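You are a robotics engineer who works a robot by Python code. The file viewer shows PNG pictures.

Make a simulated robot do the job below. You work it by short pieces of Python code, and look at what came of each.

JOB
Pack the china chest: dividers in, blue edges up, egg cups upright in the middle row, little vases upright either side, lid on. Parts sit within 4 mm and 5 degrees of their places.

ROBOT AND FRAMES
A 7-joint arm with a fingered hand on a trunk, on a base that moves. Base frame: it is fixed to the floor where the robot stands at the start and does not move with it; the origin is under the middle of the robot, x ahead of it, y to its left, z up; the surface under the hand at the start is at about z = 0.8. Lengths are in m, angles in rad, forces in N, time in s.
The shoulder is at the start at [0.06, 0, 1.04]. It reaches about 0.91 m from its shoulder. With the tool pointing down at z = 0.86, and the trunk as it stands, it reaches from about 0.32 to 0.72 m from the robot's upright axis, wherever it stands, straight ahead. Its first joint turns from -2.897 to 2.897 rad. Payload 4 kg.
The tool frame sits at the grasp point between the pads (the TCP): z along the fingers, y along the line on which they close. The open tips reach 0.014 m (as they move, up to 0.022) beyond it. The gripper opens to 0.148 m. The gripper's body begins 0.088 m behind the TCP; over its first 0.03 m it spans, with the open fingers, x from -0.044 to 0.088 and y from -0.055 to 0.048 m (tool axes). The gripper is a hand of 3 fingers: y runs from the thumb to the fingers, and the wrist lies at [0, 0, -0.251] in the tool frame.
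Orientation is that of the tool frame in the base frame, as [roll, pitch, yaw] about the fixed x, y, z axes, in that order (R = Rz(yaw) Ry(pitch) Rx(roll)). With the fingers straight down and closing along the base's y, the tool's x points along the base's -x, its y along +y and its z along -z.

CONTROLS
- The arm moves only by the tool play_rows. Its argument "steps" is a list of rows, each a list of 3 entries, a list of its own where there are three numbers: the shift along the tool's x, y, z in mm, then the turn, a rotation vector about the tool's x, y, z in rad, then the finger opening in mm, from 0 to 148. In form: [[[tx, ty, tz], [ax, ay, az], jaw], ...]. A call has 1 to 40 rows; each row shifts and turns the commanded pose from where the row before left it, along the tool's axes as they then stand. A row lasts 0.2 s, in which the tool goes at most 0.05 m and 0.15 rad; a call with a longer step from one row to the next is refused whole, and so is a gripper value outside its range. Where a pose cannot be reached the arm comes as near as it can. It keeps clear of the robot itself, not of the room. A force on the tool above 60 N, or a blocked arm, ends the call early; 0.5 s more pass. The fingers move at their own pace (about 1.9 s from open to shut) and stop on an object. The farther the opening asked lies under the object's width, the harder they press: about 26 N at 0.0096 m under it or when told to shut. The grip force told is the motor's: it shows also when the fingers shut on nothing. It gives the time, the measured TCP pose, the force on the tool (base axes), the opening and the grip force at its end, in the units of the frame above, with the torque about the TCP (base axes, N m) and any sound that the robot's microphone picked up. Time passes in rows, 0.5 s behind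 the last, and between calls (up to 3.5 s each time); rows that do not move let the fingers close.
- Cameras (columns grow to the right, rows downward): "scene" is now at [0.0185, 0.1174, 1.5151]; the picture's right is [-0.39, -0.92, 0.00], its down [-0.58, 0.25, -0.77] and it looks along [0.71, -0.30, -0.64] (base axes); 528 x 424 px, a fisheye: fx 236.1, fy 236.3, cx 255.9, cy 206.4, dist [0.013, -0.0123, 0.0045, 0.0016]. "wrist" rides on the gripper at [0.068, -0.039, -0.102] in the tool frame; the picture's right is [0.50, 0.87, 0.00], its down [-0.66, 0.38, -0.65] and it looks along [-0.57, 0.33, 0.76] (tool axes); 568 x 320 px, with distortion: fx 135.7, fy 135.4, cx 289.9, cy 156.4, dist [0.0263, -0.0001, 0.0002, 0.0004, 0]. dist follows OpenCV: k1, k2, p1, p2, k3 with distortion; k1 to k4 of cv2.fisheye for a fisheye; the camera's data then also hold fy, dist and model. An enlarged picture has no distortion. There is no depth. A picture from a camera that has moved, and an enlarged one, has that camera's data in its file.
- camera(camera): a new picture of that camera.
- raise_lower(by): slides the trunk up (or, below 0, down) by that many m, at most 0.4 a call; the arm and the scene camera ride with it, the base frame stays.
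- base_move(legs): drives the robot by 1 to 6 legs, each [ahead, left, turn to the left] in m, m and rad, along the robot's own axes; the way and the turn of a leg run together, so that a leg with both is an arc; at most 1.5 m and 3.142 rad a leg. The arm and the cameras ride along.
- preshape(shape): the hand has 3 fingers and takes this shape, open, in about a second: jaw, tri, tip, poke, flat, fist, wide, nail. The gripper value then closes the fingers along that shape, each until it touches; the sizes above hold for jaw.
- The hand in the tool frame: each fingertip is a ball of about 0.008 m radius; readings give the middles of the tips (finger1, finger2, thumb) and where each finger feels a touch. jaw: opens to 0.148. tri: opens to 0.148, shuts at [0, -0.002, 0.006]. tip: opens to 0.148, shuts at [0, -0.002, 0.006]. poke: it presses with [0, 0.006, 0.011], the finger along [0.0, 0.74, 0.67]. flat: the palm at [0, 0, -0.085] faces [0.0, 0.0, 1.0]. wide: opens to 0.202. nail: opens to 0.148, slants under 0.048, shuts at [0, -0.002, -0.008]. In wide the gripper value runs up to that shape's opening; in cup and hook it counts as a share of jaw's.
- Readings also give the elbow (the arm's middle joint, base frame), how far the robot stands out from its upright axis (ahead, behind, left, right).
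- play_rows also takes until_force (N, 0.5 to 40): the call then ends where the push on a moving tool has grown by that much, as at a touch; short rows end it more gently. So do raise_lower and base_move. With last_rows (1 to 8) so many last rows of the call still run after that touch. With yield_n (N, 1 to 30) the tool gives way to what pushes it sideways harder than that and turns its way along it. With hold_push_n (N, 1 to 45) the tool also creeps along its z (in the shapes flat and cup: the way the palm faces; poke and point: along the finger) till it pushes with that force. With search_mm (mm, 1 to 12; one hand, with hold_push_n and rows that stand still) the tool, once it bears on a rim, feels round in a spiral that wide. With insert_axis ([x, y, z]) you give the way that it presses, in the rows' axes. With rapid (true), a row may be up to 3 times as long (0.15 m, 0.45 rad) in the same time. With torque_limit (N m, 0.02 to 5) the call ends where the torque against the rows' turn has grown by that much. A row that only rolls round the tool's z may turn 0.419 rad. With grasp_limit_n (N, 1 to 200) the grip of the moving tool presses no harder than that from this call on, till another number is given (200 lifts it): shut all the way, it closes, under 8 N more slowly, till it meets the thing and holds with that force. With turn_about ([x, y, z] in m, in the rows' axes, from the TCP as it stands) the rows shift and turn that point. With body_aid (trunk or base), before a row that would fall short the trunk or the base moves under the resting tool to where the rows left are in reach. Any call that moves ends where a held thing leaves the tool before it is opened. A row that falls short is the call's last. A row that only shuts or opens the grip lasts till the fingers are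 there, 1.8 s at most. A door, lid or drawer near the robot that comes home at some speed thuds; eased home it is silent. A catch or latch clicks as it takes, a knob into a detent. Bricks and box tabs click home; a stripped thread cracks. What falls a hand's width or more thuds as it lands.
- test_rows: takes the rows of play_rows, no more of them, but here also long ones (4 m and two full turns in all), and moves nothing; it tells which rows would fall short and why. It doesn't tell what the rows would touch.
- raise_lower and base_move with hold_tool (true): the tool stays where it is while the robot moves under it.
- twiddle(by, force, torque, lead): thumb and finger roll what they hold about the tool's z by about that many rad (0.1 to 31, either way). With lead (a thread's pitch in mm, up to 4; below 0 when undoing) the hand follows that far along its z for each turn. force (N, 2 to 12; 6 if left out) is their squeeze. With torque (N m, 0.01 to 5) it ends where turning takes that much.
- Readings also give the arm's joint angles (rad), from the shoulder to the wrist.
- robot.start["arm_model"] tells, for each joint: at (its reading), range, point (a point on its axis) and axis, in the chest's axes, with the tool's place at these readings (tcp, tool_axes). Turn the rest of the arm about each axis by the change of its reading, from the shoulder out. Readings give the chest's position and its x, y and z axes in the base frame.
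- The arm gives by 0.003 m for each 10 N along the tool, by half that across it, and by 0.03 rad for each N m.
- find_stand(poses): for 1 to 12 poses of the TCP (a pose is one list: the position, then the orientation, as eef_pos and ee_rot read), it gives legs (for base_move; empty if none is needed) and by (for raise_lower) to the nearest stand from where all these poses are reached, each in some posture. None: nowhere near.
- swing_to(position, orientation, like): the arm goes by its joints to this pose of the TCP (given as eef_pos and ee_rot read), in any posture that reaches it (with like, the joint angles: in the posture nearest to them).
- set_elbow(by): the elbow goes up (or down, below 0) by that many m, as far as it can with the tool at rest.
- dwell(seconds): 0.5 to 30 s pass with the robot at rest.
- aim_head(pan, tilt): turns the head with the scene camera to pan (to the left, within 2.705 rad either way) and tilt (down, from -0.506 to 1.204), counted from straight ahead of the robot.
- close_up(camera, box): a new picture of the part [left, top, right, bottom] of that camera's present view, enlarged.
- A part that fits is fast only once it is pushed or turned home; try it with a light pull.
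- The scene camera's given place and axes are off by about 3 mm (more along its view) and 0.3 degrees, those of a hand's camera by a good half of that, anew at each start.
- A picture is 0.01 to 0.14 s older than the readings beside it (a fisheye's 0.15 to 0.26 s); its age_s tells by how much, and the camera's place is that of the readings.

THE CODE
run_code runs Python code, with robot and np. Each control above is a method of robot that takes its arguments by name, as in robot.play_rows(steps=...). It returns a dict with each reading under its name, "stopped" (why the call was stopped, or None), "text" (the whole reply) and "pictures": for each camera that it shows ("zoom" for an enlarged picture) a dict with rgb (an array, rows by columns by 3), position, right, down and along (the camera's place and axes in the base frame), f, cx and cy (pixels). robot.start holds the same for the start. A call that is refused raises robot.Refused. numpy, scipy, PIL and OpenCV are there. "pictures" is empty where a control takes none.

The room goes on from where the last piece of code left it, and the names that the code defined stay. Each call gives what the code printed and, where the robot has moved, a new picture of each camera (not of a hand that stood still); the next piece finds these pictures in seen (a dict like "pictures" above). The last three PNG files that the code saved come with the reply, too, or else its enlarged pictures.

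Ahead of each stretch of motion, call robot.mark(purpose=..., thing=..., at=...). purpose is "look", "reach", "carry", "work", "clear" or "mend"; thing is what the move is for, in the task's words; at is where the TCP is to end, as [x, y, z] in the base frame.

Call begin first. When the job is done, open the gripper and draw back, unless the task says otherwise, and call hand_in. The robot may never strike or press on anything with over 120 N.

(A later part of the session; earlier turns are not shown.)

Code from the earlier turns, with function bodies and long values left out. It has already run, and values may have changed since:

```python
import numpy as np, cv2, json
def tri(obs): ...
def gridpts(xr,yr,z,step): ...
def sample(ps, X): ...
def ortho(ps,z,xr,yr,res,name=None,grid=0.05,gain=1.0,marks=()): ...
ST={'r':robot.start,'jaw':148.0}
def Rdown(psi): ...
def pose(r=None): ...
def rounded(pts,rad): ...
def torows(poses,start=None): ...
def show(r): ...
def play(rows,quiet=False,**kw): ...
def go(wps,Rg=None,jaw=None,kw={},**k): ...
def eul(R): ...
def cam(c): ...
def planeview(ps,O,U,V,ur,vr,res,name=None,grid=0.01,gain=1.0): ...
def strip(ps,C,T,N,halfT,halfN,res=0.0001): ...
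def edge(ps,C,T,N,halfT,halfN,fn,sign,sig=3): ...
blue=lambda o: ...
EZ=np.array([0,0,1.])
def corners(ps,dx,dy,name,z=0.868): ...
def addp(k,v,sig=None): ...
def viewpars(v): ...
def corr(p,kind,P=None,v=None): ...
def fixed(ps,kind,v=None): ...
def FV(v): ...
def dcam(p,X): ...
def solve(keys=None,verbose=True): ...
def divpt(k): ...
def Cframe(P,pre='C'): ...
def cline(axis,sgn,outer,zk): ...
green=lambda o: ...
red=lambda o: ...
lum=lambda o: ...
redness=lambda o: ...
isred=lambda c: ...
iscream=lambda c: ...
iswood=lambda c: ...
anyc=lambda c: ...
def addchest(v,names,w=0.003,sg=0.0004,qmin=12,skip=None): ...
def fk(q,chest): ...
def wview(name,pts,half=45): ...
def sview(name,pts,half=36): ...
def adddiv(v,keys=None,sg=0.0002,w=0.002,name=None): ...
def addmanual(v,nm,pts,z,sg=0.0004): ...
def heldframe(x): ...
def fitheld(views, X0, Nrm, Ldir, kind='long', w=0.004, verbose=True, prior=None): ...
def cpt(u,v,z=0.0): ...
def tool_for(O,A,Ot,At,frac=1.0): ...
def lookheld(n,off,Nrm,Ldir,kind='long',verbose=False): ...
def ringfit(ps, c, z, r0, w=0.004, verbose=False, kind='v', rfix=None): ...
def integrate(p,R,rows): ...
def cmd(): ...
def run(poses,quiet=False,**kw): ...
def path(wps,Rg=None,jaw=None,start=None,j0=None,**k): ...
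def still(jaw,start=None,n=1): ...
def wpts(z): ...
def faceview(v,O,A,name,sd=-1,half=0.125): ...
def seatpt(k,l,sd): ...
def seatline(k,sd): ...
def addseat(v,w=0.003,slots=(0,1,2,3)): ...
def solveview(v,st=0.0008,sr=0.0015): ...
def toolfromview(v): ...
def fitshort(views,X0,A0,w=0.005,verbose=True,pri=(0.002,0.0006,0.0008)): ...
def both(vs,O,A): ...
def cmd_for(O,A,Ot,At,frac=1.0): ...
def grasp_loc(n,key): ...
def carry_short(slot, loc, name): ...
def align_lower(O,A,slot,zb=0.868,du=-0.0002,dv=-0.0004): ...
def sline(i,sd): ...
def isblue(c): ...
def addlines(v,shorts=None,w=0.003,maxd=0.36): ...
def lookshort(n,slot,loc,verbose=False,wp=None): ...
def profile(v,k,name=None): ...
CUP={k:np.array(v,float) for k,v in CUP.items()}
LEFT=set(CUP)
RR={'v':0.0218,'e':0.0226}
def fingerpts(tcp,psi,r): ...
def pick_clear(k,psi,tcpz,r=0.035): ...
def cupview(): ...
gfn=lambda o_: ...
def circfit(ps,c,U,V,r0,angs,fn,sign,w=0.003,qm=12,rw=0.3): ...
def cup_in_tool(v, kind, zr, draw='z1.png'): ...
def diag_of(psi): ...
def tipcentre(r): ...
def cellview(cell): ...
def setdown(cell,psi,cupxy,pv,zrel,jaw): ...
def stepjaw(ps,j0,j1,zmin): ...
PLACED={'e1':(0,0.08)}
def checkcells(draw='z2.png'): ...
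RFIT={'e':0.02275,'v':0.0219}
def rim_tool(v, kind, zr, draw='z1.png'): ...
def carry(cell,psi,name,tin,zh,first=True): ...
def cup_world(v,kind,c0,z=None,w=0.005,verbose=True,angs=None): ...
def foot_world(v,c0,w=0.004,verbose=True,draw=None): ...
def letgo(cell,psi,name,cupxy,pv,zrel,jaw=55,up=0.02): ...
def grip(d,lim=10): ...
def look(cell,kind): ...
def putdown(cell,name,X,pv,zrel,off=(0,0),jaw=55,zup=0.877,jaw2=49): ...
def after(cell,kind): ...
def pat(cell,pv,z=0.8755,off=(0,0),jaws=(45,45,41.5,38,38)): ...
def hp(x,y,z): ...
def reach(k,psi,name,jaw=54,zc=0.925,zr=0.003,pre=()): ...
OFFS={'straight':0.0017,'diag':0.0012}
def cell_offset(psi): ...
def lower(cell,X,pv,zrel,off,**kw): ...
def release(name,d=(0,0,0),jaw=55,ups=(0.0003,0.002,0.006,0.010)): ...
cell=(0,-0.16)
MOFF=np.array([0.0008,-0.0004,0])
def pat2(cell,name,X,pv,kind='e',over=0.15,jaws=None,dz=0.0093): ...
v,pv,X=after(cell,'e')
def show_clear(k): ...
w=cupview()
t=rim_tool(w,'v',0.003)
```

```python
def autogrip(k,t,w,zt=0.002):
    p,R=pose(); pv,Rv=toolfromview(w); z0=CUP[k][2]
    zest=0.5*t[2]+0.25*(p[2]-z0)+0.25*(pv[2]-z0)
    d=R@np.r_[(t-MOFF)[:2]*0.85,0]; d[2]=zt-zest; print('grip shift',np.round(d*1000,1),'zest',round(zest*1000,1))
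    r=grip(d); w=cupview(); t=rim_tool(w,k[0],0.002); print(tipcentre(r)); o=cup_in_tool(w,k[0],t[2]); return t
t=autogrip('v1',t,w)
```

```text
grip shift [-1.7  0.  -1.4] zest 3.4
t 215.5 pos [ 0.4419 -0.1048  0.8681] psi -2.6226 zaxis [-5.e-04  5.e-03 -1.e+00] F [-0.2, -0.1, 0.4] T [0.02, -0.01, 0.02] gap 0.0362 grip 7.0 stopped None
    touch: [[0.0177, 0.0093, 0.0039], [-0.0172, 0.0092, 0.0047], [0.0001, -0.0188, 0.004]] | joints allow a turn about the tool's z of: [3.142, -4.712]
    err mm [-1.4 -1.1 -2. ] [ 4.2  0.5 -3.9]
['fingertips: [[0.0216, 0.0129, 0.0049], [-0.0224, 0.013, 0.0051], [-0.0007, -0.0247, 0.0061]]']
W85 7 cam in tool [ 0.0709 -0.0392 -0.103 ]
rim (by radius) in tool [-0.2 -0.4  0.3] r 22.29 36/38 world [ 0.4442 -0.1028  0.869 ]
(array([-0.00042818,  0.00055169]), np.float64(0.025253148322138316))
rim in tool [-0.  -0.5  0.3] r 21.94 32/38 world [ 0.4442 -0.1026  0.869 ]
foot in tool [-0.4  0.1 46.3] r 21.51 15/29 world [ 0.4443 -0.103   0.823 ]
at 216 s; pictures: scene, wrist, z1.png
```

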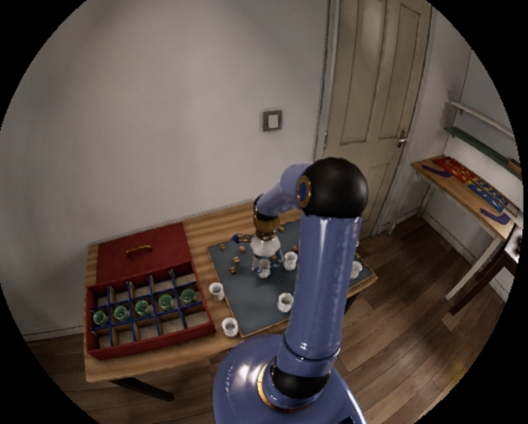

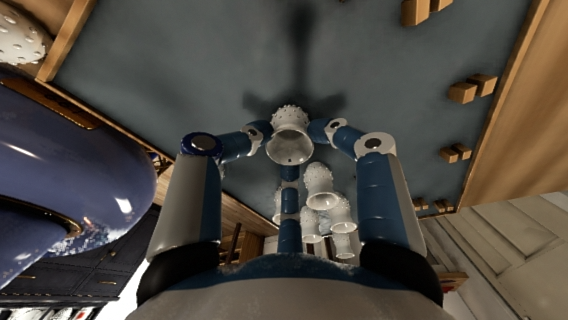

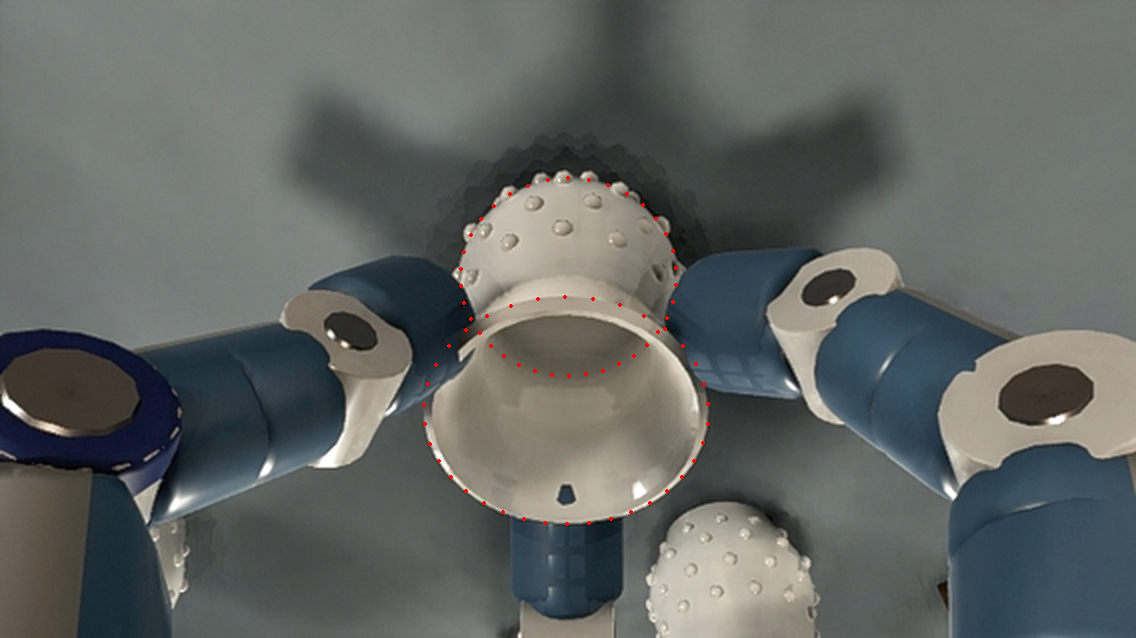

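```python
OFFS['straight']=0.001
cell=(0.08,0); psi=-90
r=carry(cell,psi,'little vase',t,0.876)
v,pv,X=look(cell,'v')
```

```text
t 219.5 pos [0.5042 0.3269 0.875 ] psi -1.5726 zaxis [-0.0016  0.001  -1.    ] F [1.0, 0.5, -0.7] T [0.01, 0.02, 0.02] gap 0.0378 grip 6.9 stopped None
    touch: [[0.0182, 0.008, 0.0042], [-0.0178, 0.0077, 0.003], [0.0002, -0.02, 0.0035]] | joints allow a turn about the tool's z of: [2.967, -4.189]
    err mm [-1.1  1.1 -1. ] [ 1.   1.6 -3.6]
W86 19 cam in tool [ 0.0673 -0.0384 -0.1019]
W86 n 13 bad 0 corr [-0.3  0.6 -0.7  0.7 -1.  -0.4]
rim (by radius) in tool [ 0.1 -0.8 -1. ] r 22.36 34/38 world [0.5036 0.3264 0.8769]
rim in tool [ 0.1 -0.9 -1. ] r 21.85 35/38 world [0.5036 0.3264 0.8769]
foot in tool [-0.2  0.1 45. ] r 21.43 19/29 world [0.5044 0.3262 0.8309]
tool by view [0.5044 0.3263 0.8759] rim off mm [-0.4  0.8] rim z 0.8769 tips [ 0.2 -0.2 24.9] tip z [5.4 5.1 5.3]
at 220 s; pictures: scene, wrist, z1.png
```

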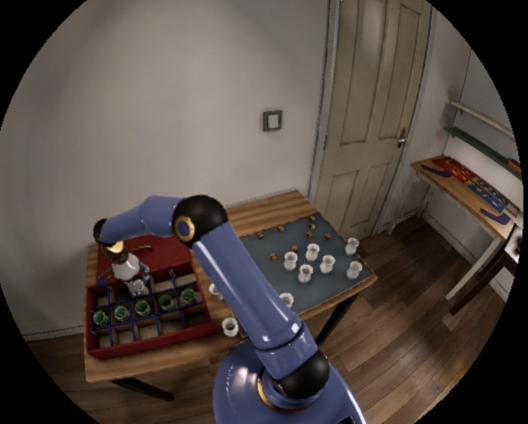

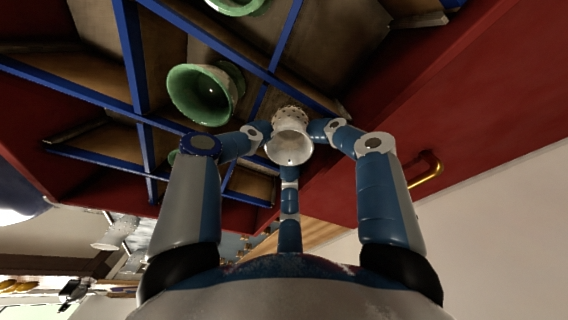

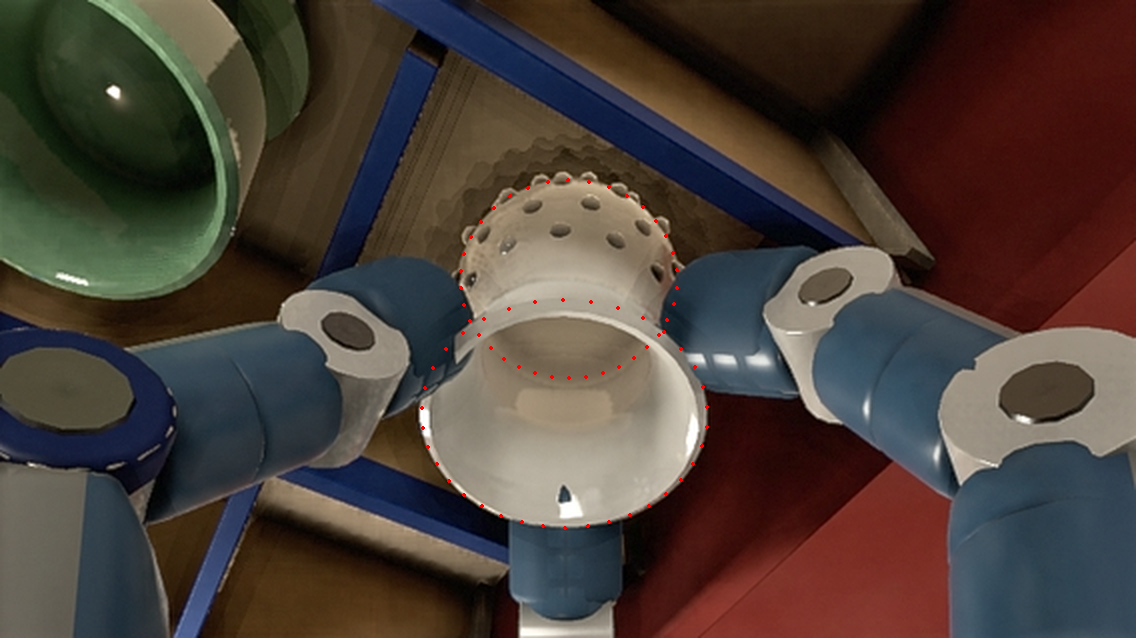

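```python
def lowerv(cell,psi,X,pv,zrim=0.8688):
    r=lower(cell,X,pv,pv[2]+zrim-X[2],cell_offset(psi)); return r
r=lowerv(cell,psi,X,pv)
v,pv,X=look(cell,'v')
```

```text
shift [ 1.4 -0.8 -8.1]
t 220.3 pos [0.5057 0.3269 0.8667] psi -1.5726 zaxis [-0.0016  0.003  -1.    ] F [-0.6, -0.6, -0.8] T [-0.01, 0.01, -0.01] gap 0.0372 grip 7.3 stopped None
    touch: [[0.0185, 0.0076, 0.0045], [-0.0178, 0.0076, 0.0047], [-0.0005, -0.0201, 0.004]] | joints allow a turn about the tool's z of: [2.967, -4.189]
    err mm [-0.8  1.8 -1. ] [ 2.8  1.4 -3.1]
W87 19 cam in tool [ 0.0671 -0.0381 -0.1033]
W87 n 12 bad 0 corr [ 0.1 -0.4 -0.3  1.5 -0.  -0.3]
rim (by radius) in tool [-1.6 -0.5  1.3] r 21.82 30/38 world [0.5057 0.3249 0.8669]
rim in tool [-1.7 -0.4  1.3] r 21.84 30/38 world [0.5058 0.3248 0.8669]
foot in tool [-0.4  0.1 47.3] r 21.5 19/29 world [0.5062 0.3262 0.8209]
tool by view [0.5062 0.3265 0.8683] rim off mm [ 1.8 -0.7] rim z 0.8669 tips [ 0.2 -0.2 24.9] tip z [5.4 5.1 5.3]
at 220 s; pictures: scene, wrist, z1.png
```

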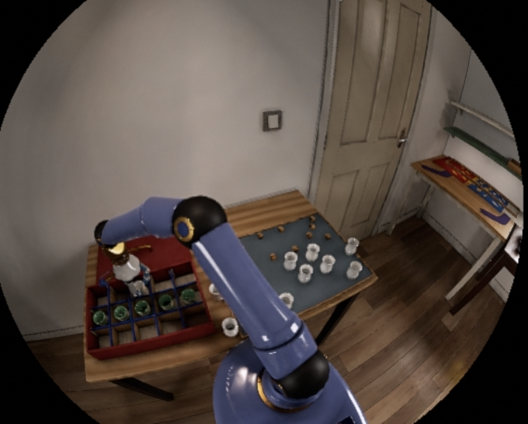

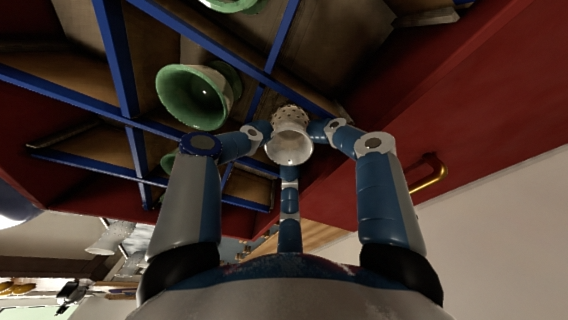

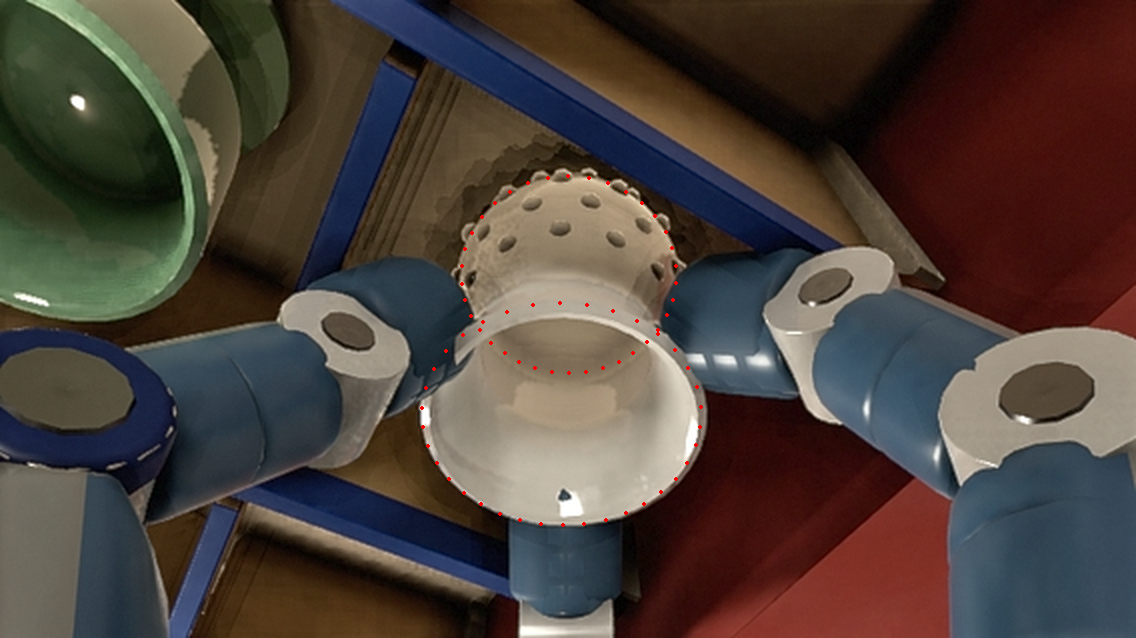

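```python
def releasev(name,d=(0,0,0),top=0.011):
    p,R=cmd(); q=p+np.array(d); robot.mark(purpose='clear',thing=name,at=(q+EZ*top).tolist())
    pre=[(q,R,30)] if np.linalg.norm(d)>0 else []
    return run(pre+[(q,R,43),(q+EZ*0.0008,R,43),(q+EZ*0.003,R,46.5),(q+EZ*0.0065,R,46.5),(q+EZ*top,R,46.5)])
r=releasev('little vase',(-0.0004,0,-0.0006))
PLACED['v1']=cell; LEFT.remove('v1')
v,pv,X=after(cell,'v')
```

```text
t 222.3 pos [0.5071 0.3254 0.8777] psi -1.5716 zaxis [-0.0016  0.003  -1.    ] F [0.2, 0.4, 0.7] T [0.04, -0.03, -0.01] gap 0.0474 grip 0.0 stopped None
    joints allow a turn about the tool's z of: [2.967, -4.189]
    err mm [ 1.1  0.  -0.3] [ 2.4  1.2 -1.6]
W88 19 cam in tool [ 0.0678 -0.0392 -0.1022]
W88 n 14 bad 0 corr [-0.6  0.5 -0.8  0.8 -0.6 -1.1]
W88 rim [0.5052 0.3265 0.868 ] r 21.4 41/45
W88 rim [0.5052 0.3265 0.868 ] r 21.4 44/45
tool [0.5062 0.3252 0.879 ] rim off [1.2 0.9] foot off None tips [-0.3  0.2 30.9]
at 222 s; pictures: scene, wrist, z1.png
```

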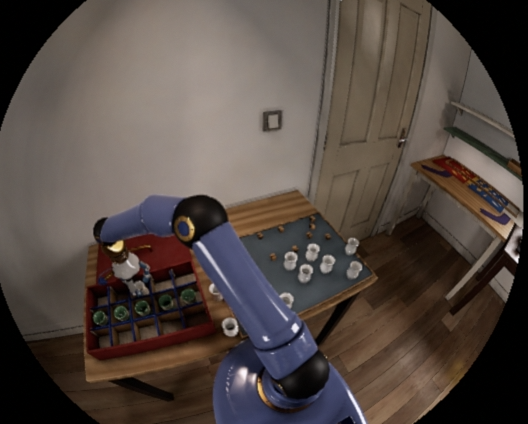

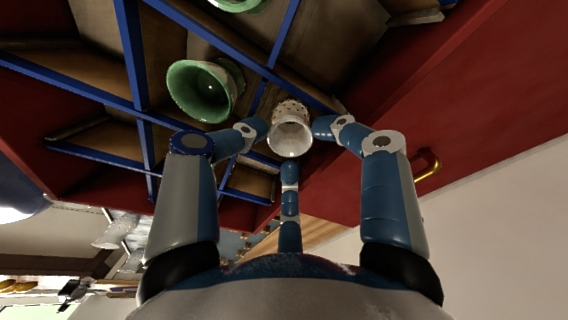

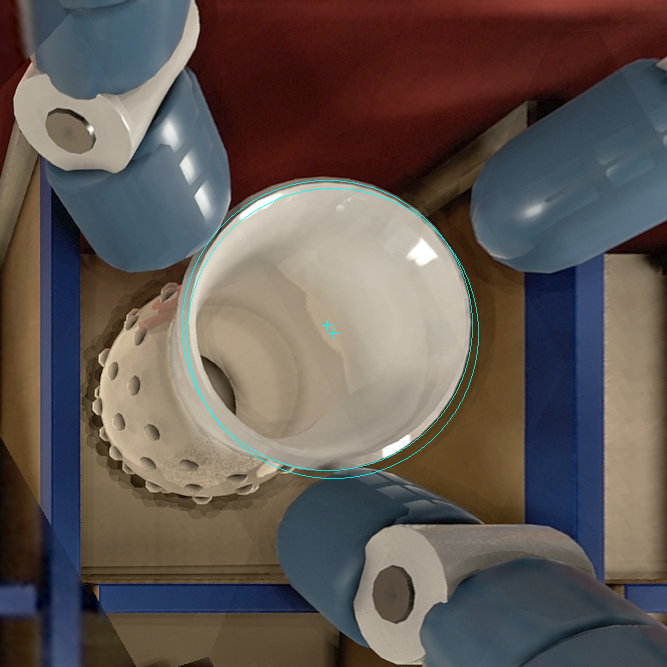

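```python
def fetch(k,psi,check=True):
    r=reach(k,psi,'little vase',zr=0.003)
    assert not r['stopped'] and not any(l.startswith('touch') for l in r['text'].split('\n')),r['text']
    if check: checkcells('z2.png')
    w=cupview(); t=rim_tool(w,'v',0.003)
    assert np.linalg.norm((t-MOFF)[:2])<0.0065 and -0.003<t[2]<0.008,t
    return autogrip(k,t,w,zt=0.0025)
t=fetch('v2',-135)
```

```text
t 226.1 pos [ 0.4336 -0.2038  0.872 ] psi -2.3516 zaxis [ 1.1e-03  3.0e-04 -1.0e+00] F [0.4, 0.5, 0.2] T [0.01, 0.02, 0.0] gap 0.0542 grip 0.0 stopped None
    joints allow a turn about the tool's z of: [3.665, -4.189]
    err mm [-1.3  0.8  1. ] [ 0.3 -1.1  4.6]
S89 n 44 bad 0 corr [ 0.1  0.2  0.1  0.2 -0.1 -0.2]
e1 (0, 0.08) off mm [ 1.2 -2.4] r 23.4 28/28
e2 (0, -0.08) off mm [ 1.1 -2.1] r 23.3 28/28
e3 (0, 0.16) off mm [0.1 0.4] r 23.4 26/28
e4 (0, 0) off mm [1.5 0. ] r 23.4 28/28
e5 (0, -0.16) off mm [-1.4  0.2] r 23.2 28/28
v1 (0.08, 0) off mm [0.5 1.4] r 22.0 28/28
W90 7 cam in tool [ 0.0683 -0.0385 -0.1019]
rim (by radius) in tool [0.5 0.4 3.5] r 21.8 37/38 world [ 0.4348 -0.2039  0.8687]
grip shift [ 0.3 -0.7 -1.3] zest 3.8
t 227.6 pos [ 0.4348 -0.2053  0.8708] psi -2.3516 zaxis [ 1.1e-03  3.0e-04 -1.0e+00] F [0.4, 0.7, 0.2] T [0.0, 0.03, 0.0] gap 0.0359 grip 9.8 stopped None
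    touch: [[0.0164, 0.0117, 0.0037], [-0.0166, 0.0114, 0.0036], [0.0006, -0.0202, 0.0038]] | joints allow a turn about the tool's z of: [3.665, -4.189]
    err mm [-0.2 -0.2  0.9] [ 0.2 -1.   3.9]
['fingertips: [[0.0217, 0.0132, 0.0057], [-0.0215, 0.0131, 0.006], [0.0005, -0.0256, 0.0055]]']
W91 7 cam in tool [ 0.0687 -0.0392 -0.1015]
rim (by radius) in tool [-0.3  1.   2.1] r 21.87 31/38 world [ 0.4357 -0.2058  0.8686]
(array([ 0.00013092, -0.00020658]), np.float64(0.025396098007332245))
rim in tool [-0.2  0.9  2.1] r 21.92 23/38 world [ 0.4357 -0.2057  0.8686]
foot in tool [ 0.5 -0.5 48.1] r 21.43 10/29 world [ 0.4353 -0.2043  0.8226]
at 228 s; pictures: scene, wrist, z2.png, z1.png
```

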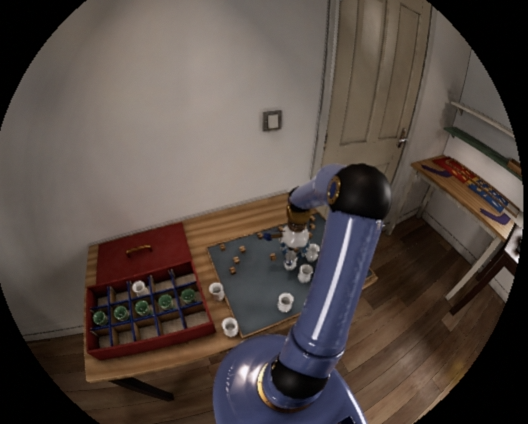

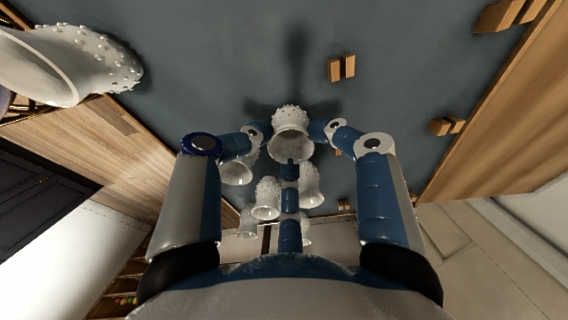

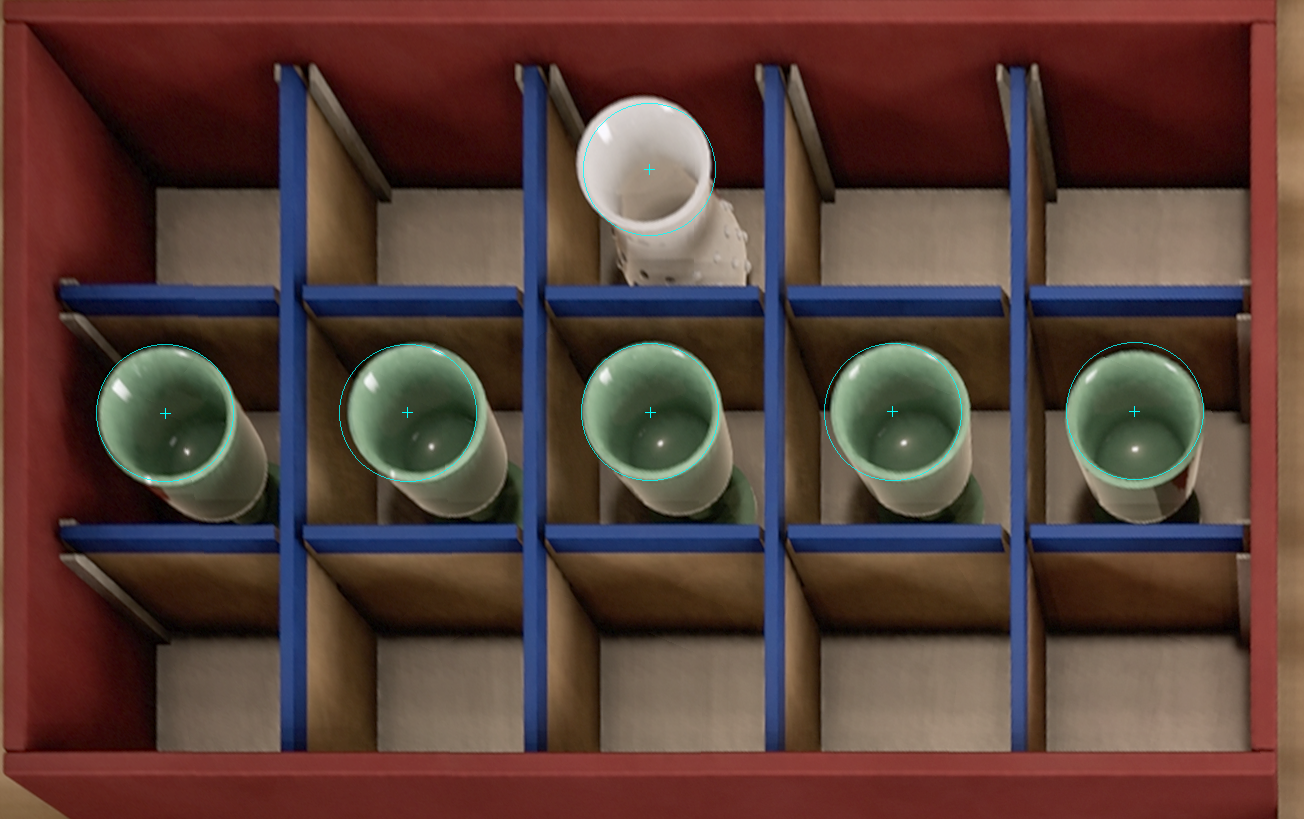

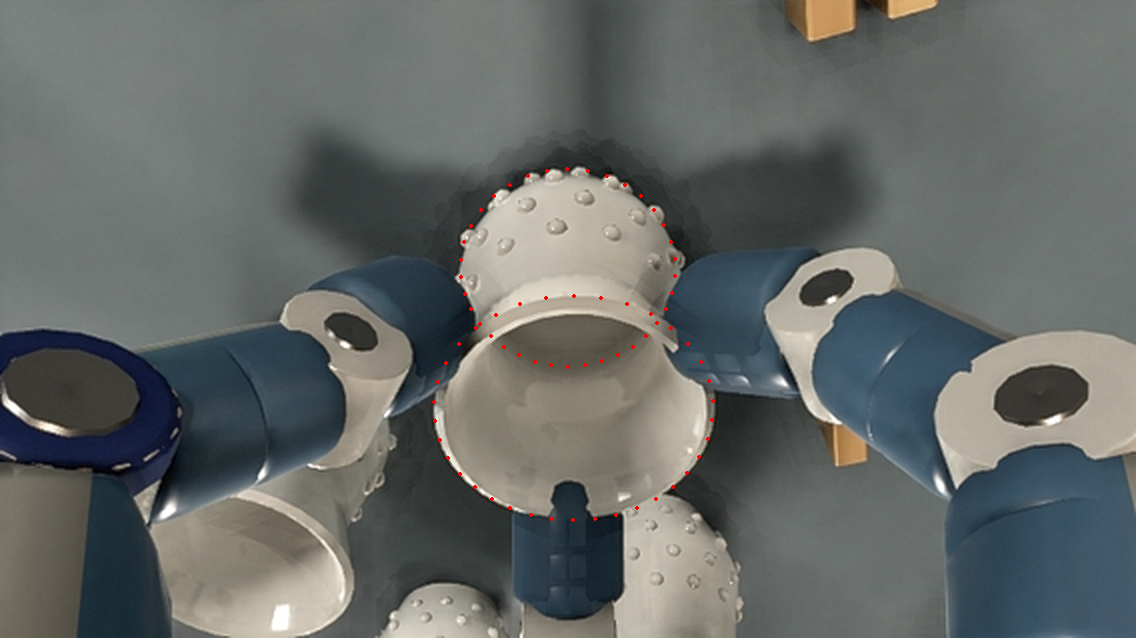

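```python
def lookv(cell):
    v=cellview(cell); pv,Rv=toolfromview(v); c=cpt(*cell)
    t=rim_tool(v,'v',0.001); o=cup_in_tool(v,'v',t[2]); X=pv+Rv@t
    B=pv+Rv@o[1] if o[1] is not None else X
    tc=tipcentre(ST['r'])
    print('tool by view',np.round(pv,4),'rim off',np.round((X-c)[:2]*1000,1),'belly off',np.round((B-c)[:2]*1000,1),'rim z',round(X[2],4),'tips',np.round(np.r_[tc[0],tc[1]]*1000,1),'tip z',np.round(np.array(ST['r']['fingertips'])[:,2]*1000,1))
    X=np.r_[0.5*(X+B)[:2],X[2]]
    return v,pv,X
cell=(0.08,-0.08); psi=-90
r=carry(cell,psi,'little vase',np.array([0.0002,0.0002,0]),0.877)
v,pv,X=lookv(cell)
```

```text
t 231.6 pos [0.5065 0.2443 0.8786] psi -1.5656 zaxis [-6.e-04 -3.e-03 -1.e+00] F [0.2, -0.2, -1.0] T [0.0, 0.04, -0.01] gap 0.0363 grip 10.2 stopped None
    touch: [[0.0165, 0.0105, 0.0044], [-0.0171, 0.0106, 0.0049], [0.0004, -0.0186, 0.0039]] | joints allow a turn about the tool's z of: [3.142, -4.189]
    err mm [ 1.6 -1.1  1.6] [-3.   0.6  3.4]
W92 19 cam in tool [ 0.0692 -0.0399 -0.1014]
W92 n 14 bad 0 corr [ 0.2  0.4  0.2  0.2 -0.7  0.7]
rim (by radius) in tool [0.1 1.2 1.1] r 21.87 33/38 world [0.507  0.2454 0.8773]
rim in tool [0.2 1.1 1.1] r 21.93 25/38 world [0.507  0.2455 0.8773]
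foot in tool [-0.3  1.  47.1] r 21.49 17/29 world [0.5069 0.2448 0.8313]
tool by view [0.5059 0.2452 0.8784] rim off [ 2.9 -0.2] belly off [ 2.8 -0.8] rim z 0.8773 tips [ 0.2  1.1 24.9] tip z [5.3 6.  5.1]
at 232 s; pictures: scene, wrist, z1.png
```

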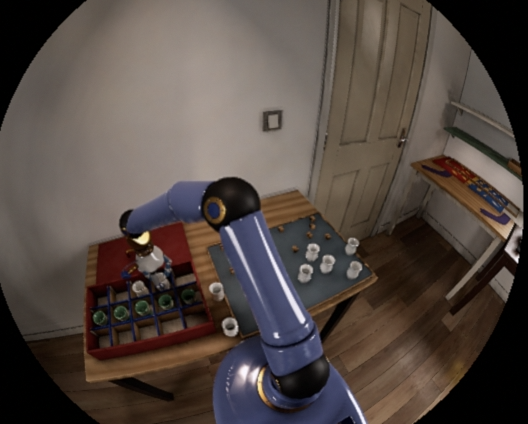

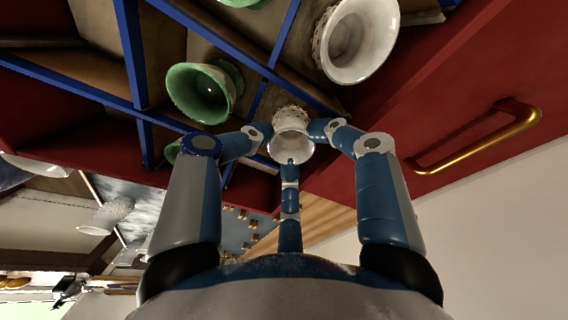

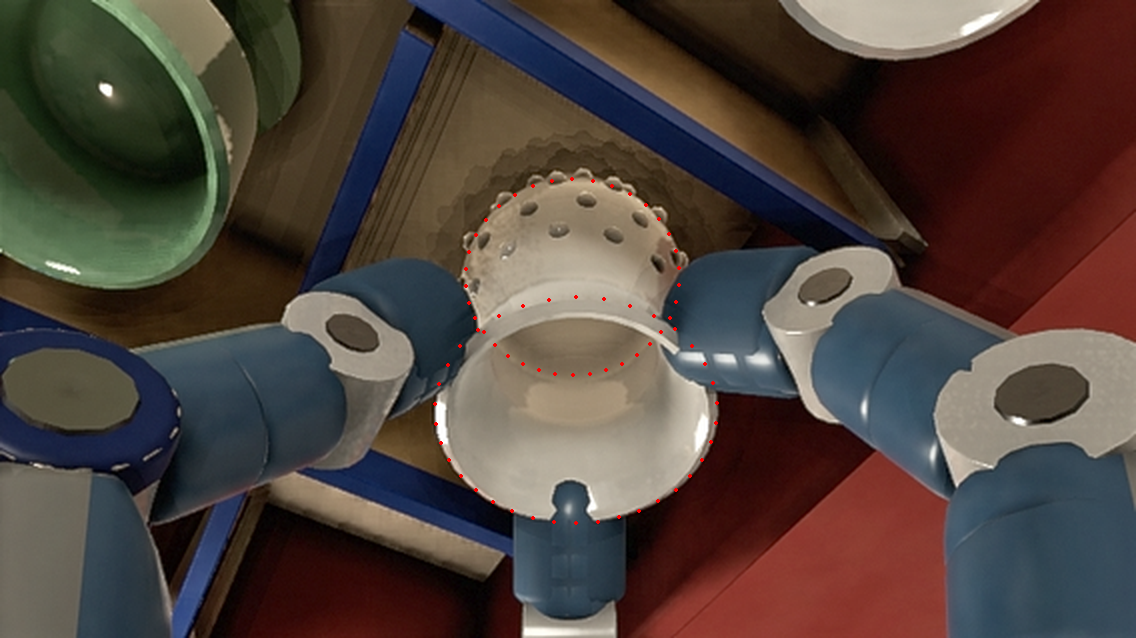

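```python
def setvase(k,cell,psi,X,pv):
    r=lowerv(cell,psi,X,pv,0.8683)
    v,pv,X=lookv(cell)
    e=np.r_[(cpt(*cell)+cell_offset(psi)-X)[:2],0]; print('left',np.round(e*1000,1))
    assert np.linalg.norm(e)<0.003
    d=e*0.6 if np.linalg.norm(e)>0.0012 else np.zeros(3)
    r=releasev('little vase',d)
    PLACED[k]=cell; LEFT.remove(k)
    return after(cell,'v')
v,pv,X=setvase('v2',cell,psi,X,pv)
```

```text
shift [-1.9  0.5 -9. ]
t 232.5 pos [0.5039 0.2467 0.8683] psi -1.5646 zaxis [-0.0016 -0.002  -1.    ] F [-0.9, -0.3, 0.1] T [-0.01, -0.02, -0.03] gap 0.0363 grip 9.8 stopped None
    touch: [[0.0165, 0.0106, 0.0039], [-0.017, 0.0112, 0.0037], [0.0009, -0.0185, 0.0044]] | joints allow a turn about the tool's z of: [3.142, -4.189]
    err mm [0.6 0.9 0. ] [-1.6  1.5  3.9]
W93 19 cam in tool [ 0.0684 -0.0389 -0.1021]
W93 n 11 bad 0 corr [-0.2  0.9  0.  -0.1 -0.6  0.1]
rim (by radius) in tool [-2.2  2.   3.5] r 21.35 37/38 world [0.5062 0.2444 0.8657]
rim in tool [-2.2  2.   3.5] r 21.9 32/38 world [0.5061 0.2444 0.8657]
foot in tool [-1.3  1.8 49.5] r 21.71 16/29 world [0.5059 0.2453 0.8197]
tool by view [0.5041 0.2466 0.8692] rim off [ 2.  -1.2] belly off [ 1.8 -0.3] rim z 0.8657 tips [ 0.2  1.1 24.9] tip z [5.3 6.  5.1]
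left [-0.9  0.8  0. ]
t 234.6 pos [0.5028 0.2475 0.8795] psi -1.5656 zaxis [ 0.0016  0.     -1.    ] F [-1.1, 0.2, -0.1] T [-0.03, -0.01, 0.0] gap 0.0468 grip 0.0 stopped None
    joints allow a turn about the tool's z of: [3.142, -4.189]
    err mm [-0.   1.1  0.2] [ 0.7 -1.9  2.3]
W94 19 cam in tool [ 0.0677 -0.0377 -0.1022]
W94 n 15 bad 0 corr [-1.2  0.4 -0.1  0.1 -1.   0.4]
W94 rim [0.5041 0.246  0.868 ] r 21.4 44/45
W94 rim [0.5041 0.246  0.868 ] r 21.4 44/45
tool [0.5029 0.2463 0.8803] rim off [-0.1  0.4] foot off None tips [-0.5 -0.7 30.2]
at 235 s; pictures: scene, wrist, z1.png
```

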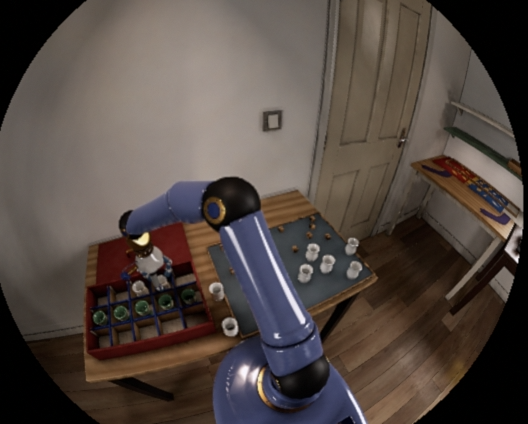

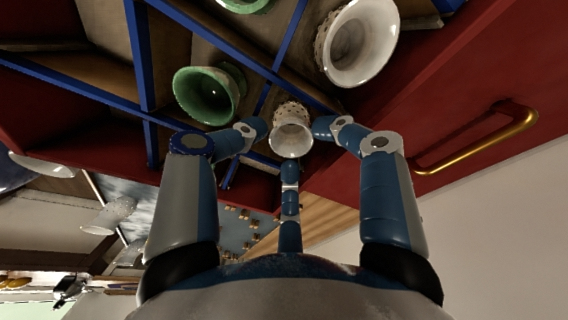

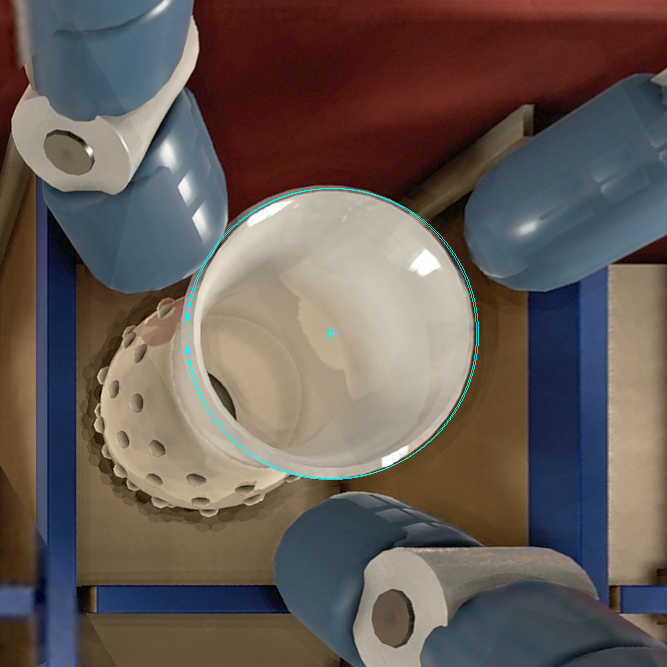

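```python
def setvase(k,cell,psi,X,pv,Rv=None):
    Rv=cmd()[1]; tin=Rv.T@(X-pv)
    r=lowerv(cell,psi,X,pv,0.8683)
    v=cellview(cell); pv,Rv=toolfromview(v); X=pv+Rv@tin
    e=np.r_[(cpt(*cell)+cell_offset(psi)-X)[:2],0]; print('left',np.round(e*1000,1),'rim z',round(X[2],4))
    assert np.linalg.norm(e)<0.003
    d=e*0.6 if np.linalg.norm(e)>0.0012 else np.zeros(3)
    if X[2]>0.869: d[2]=0.8683-X[2]
    r=releasev('little vase',d)
    PLACED[k]=cell; LEFT.remove(k)
    return after(cell,'v')
def secure(r=None):
    r=r or ST['r']; ln=[l for l in r['text'].split('\n') if l.startswith('touch')]
    assert ln and '-,' not in ln[0].replace('[-0','').replace(' -0','') ,ln
    T=np.array(eval(ln[0][6:])); F=np.array(r['fingertips']); dz=(T[:,2]-F[:,2]).mean(); print('touch above tips by',round(-dz*1000,1))
    assert dz<0 and r['gripper_force']>5
t=fetch('v3',-135); secure()
cell=(-0.08,0.16); psi=-135; print(cell_offset(psi))
r=carry(cell,psi,'little vase',np.array([0.0002,0.0002,0]),0.879)
v,pv,X=lookv(cell)
```

```text
t 238.5 pos [ 0.4352 -0.3003  0.8709] psi -2.3526 zaxis [ 0.0047  0.0024 -1.    ] F [0.3, -0.6, 0.5] T [0.01, -0.01, 0.02] gap 0.0542 grip 0.0 stopped None
    joints allow a turn about the tool's z of: [3.665, -3.84]
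    err mm [ 0.2 -0.9 -0.1] [ 2.4 -4.7  3.6]
S95 n 44 bad 0 corr [ 0.1  0.1  0.2  0.2  0.  -0.2]
e1 (0, 0.08) off mm [ 1.1 -2.4] r 23.4 28/28
e2 (0, -0.08) off mm [ 1.4 -2. ] r 23.3 28/28
e3 (0, 0.16) off mm [0.  0.4] r 23.4 27/28
e4 (0, 0) off mm [1.5 0.1] r 23.4 28/28
e5 (0, -0.16) off mm [-1.   0.4] r 23.2 28/28
v1 (0.08, 0) off mm [0.4 1.5] r 22.0 28/28
v2 (0.08, -0.08) off mm [-0.3  0.6] r 22.0 28/28
W96 7 cam in tool [ 0.0671 -0.0385 -0.1005]
rim (by radius) in tool [ 0.8 -1.3  2.2] r 22.07 34/38 world [ 0.4346 -0.2996  0.8674]
grip shift [-0.6  0.6  0.2] zest 2.3
t 240.1 pos [ 0.4348 -0.2987  0.8719] psi -2.3526 zaxis [ 0.0047  0.0024 -1.    ] F [-0.8, 0.6, -0.1] T [0.01, -0.01, 0.01] gap 0.0384 grip 9.8 stopped None
    touch: [[0.0163, 0.0109, 0.0041], [-0.0172, 0.0107, 0.0031], [0.0009, -0.0194, 0.0041]] | joints allow a turn about the tool's z of: [3.665, -3.84]
    err mm [0.3 0.3 0.7] [ 2.1 -4.   3.1]
['fingertips: [[0.0219, 0.0128, 0.0047], [-0.0217, 0.0129, 0.0051], [-0.0003, -0.0245, 0.005]]']
W97 7 cam in tool [ 0.0688 -0.0388 -0.101 ]
rim (by radius) in tool [0.1 1.  2.1] r 21.88 34/38 world [ 0.4364 -0.299   0.8692]
(array([7.17549893e-05, 5.35175315e-04]), np.float64(0.025037935314441147))
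rim in tool [0.1 1.  2.1] r 21.92 26/38 world [ 0.4364 -0.299   0.8692]
foot in tool [ 0.2  0.  48.1] r 21.45 5/29 world [ 0.436  -0.2981  0.8232]
touch above tips by 1.2
[-0.0012  0.0012  0.    ]
t 245.7 pos [0.3422 0.4871 0.8786] psi -2.3516 zaxis [ 0.0011 -0.0025 -1.    ] F [0.0, -0.5, -0.5] T [-0.01, -0.03, -0.02] gap 0.0369 grip 9.9 stopped None
    touch: [[0.0177, 0.011, 0.0042], [-0.0159, 0.0109, 0.003], [0.002, -0.0185, 0.0037]] | joints allow a turn about the tool's z of: [1.571, -5.411]
    err mm [ 0.   0.6 -0.4] [-2.5 -1.1  2.8]
W98 17 cam in tool [ 0.0681 -0.038  -0.1022]
W98 n 13 bad 0 corr [-0.1  1.1  0.2 -0.4  0.1 -0.1]
rim (by radius) in tool [1.3 1.3 0.9] r 21.91 36/38 world [0.3441 0.4858 0.8788]
rim in tool [1.7 1.1 0.9] r 22.05 27/38 world [0.3442 0.4861 0.8788]
foot in tool [ 0.2  1.1 46.9] r 21.87 17/29 world [0.3432 0.485  0.8328]
tool by view [0.3422 0.4857 0.8797] rim off [0.4 0.5] belly off [-0.5 -0.3] rim z 0.8788 tips [ 0.2  0.3 25. ] tip z [4.7 5.3 5.6]
at 246 s; pictures: scene, wrist, z2.png, z1.png
```

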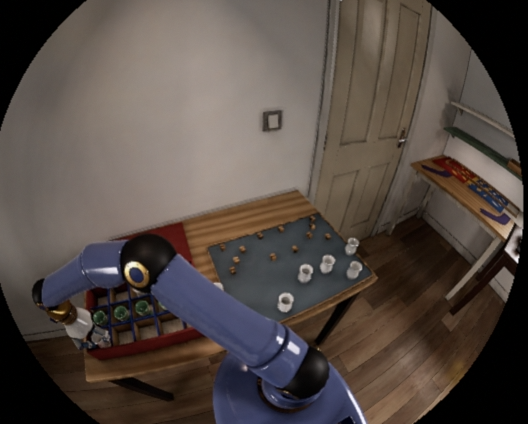

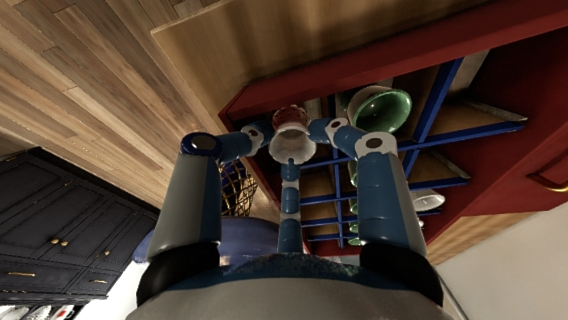

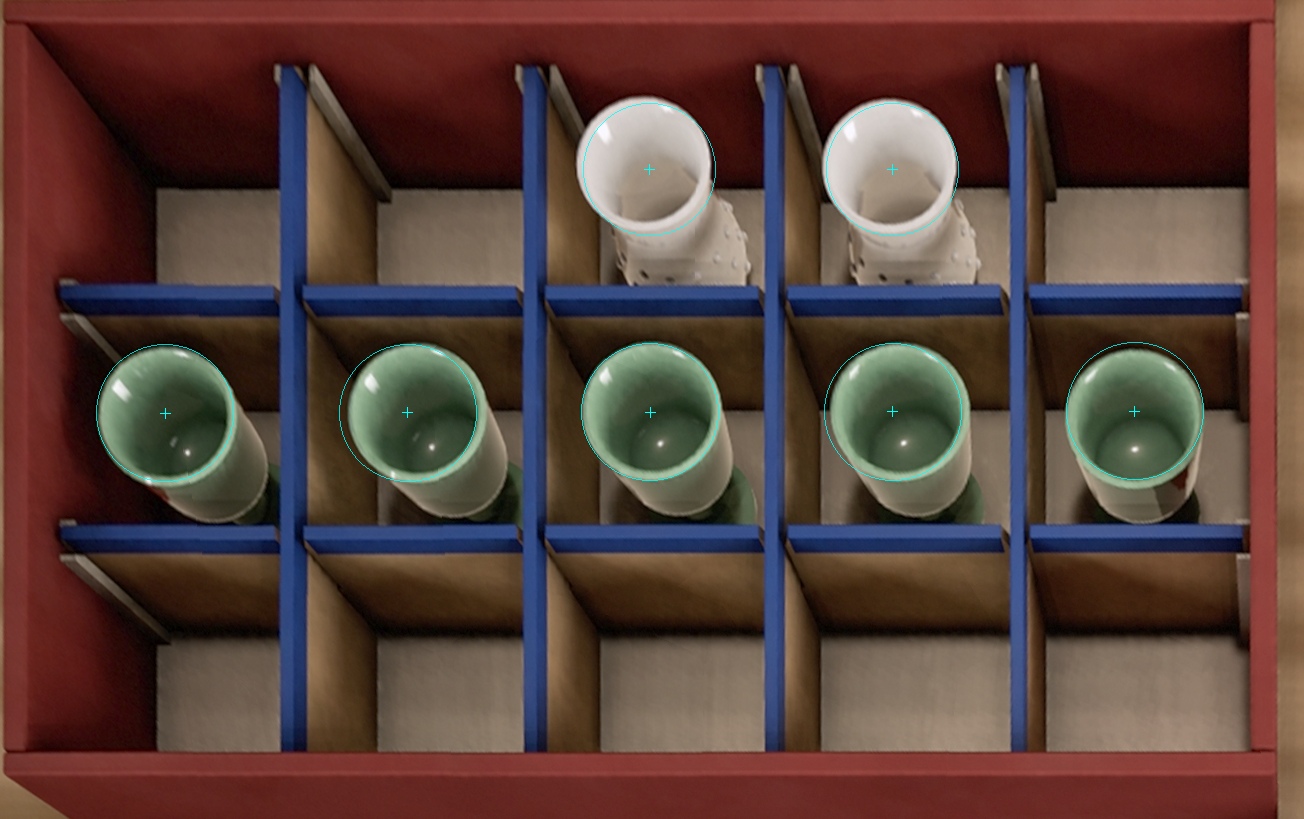

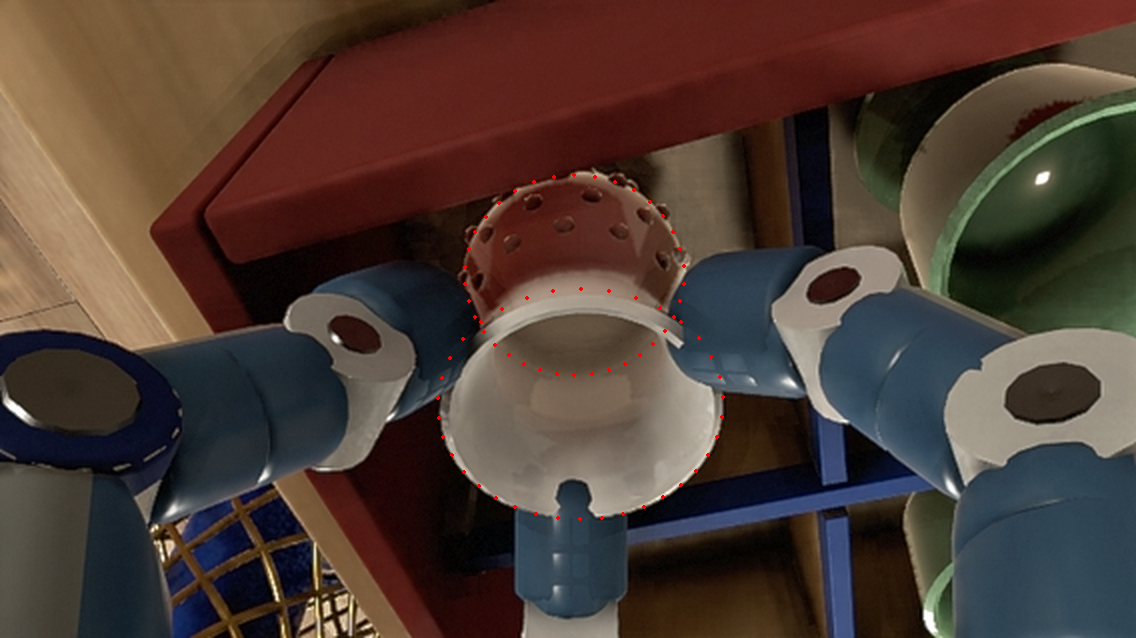

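```python
v,pv,X=setvase('v3',cell,psi,X,pv)
```

```text
shift [ -1.1   1.1 -10.5]
t 246.4 pos [0.3416 0.4893 0.8681] psi -2.3516 zaxis [ 0.0011 -0.0025 -1.    ] F [-1.0, 1.0, 2.6] T [-0.02, -0.03, -0.01] gap 0.0369 grip 10.0 stopped None
    touch: [[0.0178, 0.0112, 0.0041], [-0.0163, 0.0112, 0.004], [0.0025, -0.0189, 0.0037]] | joints allow a turn about the tool's z of: [1.571, -5.411]
    err mm [ 0.5  1.6 -0.4] [-2.2 -1.   2.3]
W99 17 cam in tool [ 0.0675 -0.0385 -0.1035]
W99 n 17 bad 0 corr [-0.7  1.1  1.  -0.1 -0.4 -0.2]
left [ 0.9 -0.6  0. ] rim z 0.8689
t 248.3 pos [0.342  0.489  0.8796] psi -2.3516 zaxis [ 0.0025 -0.0011 -1.    ] F [-0.4, -0.4, 1.0] T [-0.05, 0.01, -0.01] gap 0.0458 grip 0.0 stopped None
    joints allow a turn about the tool's z of: [1.571, -5.411]
    err mm [0.9 1.3 0.1] [-0.7 -2.4  2.3]
W100 17 cam in tool [ 0.0684 -0.0388 -0.1007]
W100 n 8 bad 0 corr [-1.2  0.8 -0.4 -0.1 -0.6  0.7]
W100 rim [0.3416 0.4894 0.868 ] r 22.0 39/45
W100 rim [0.3416 0.4894 0.868 ] r 22.0 45/45
tool [0.341  0.4891 0.8795] rim off [-2.1  4.1] foot off None tips [ 0.1  0.1 31.8]
at 248 s; pictures: scene, wrist, z1.png
```

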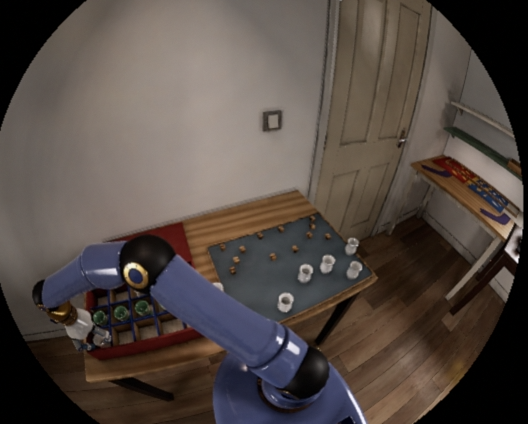

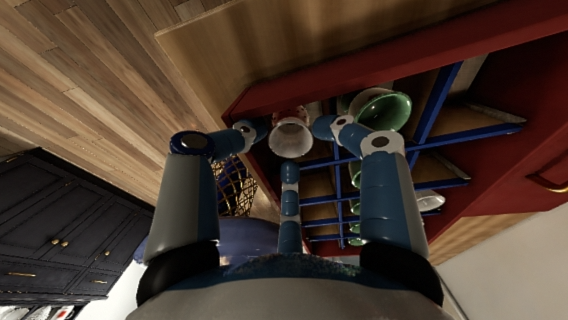

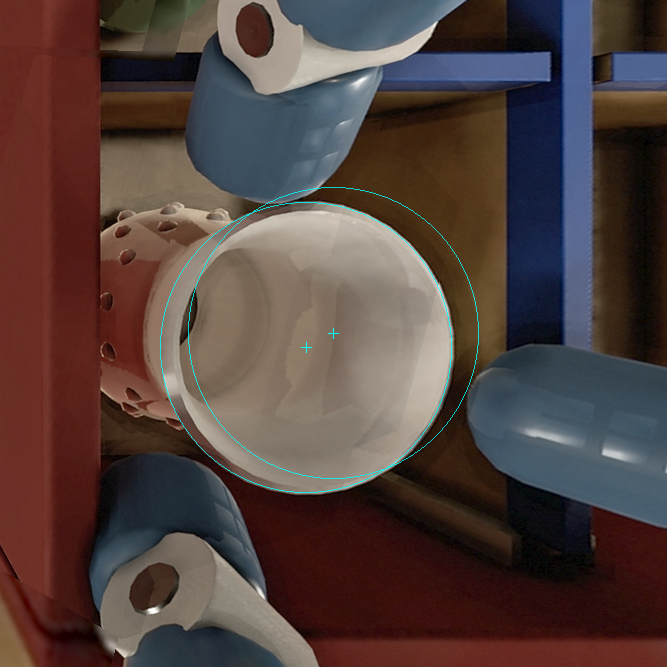

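```python
vs=checkcells(None)
c=cpt(*cell)
ortho(FV(vs),0.868,(c[0]-0.05,c[0]+0.05),(c[1]-0.05,c[1]+0.05),0.00015,'z2.png',0,1.5,marks=[(c[0],c[1],RR['v'])])
im=ortho(FV(v),0.866,(c[0]-0.06,c[0]+0.22),(c[1]-0.22,c[1]+0.06),0.0003,None,0,1.6,marks=[tuple(cpt(a,b)[:2]) for a in (-0.12,-0.08,-0.04,0,0.04,0.08) for b in (0.04,0.12)]+[tuple(cpt(a,b)[:2]) for a in (-0.04,0.04) for b in (0,0.08,0.16)]); im.save('z3.png')
```

```text
S101 n 27 bad 0 corr [ 0.4  0.  -0.1  0.1  0.1 -0.1]
e1 (0, 0.08) off mm [ 1.1 -2.5] r 23.4 27/28
e3 (0, 0.16) off mm [0.1 0.3] r 23.4 26/28
e4 (0, 0) off mm [ 1.5 -0.2] r 23.4 28/28
v2 (0.08, -0.08) off mm [ 1.3 -8. ] r 22.0 5/28
v3 (-0.08, 0.16) off mm [-1.9  2.5] r 21.8 15/28
at 248 s; pictures: z2.png, z3.png
```

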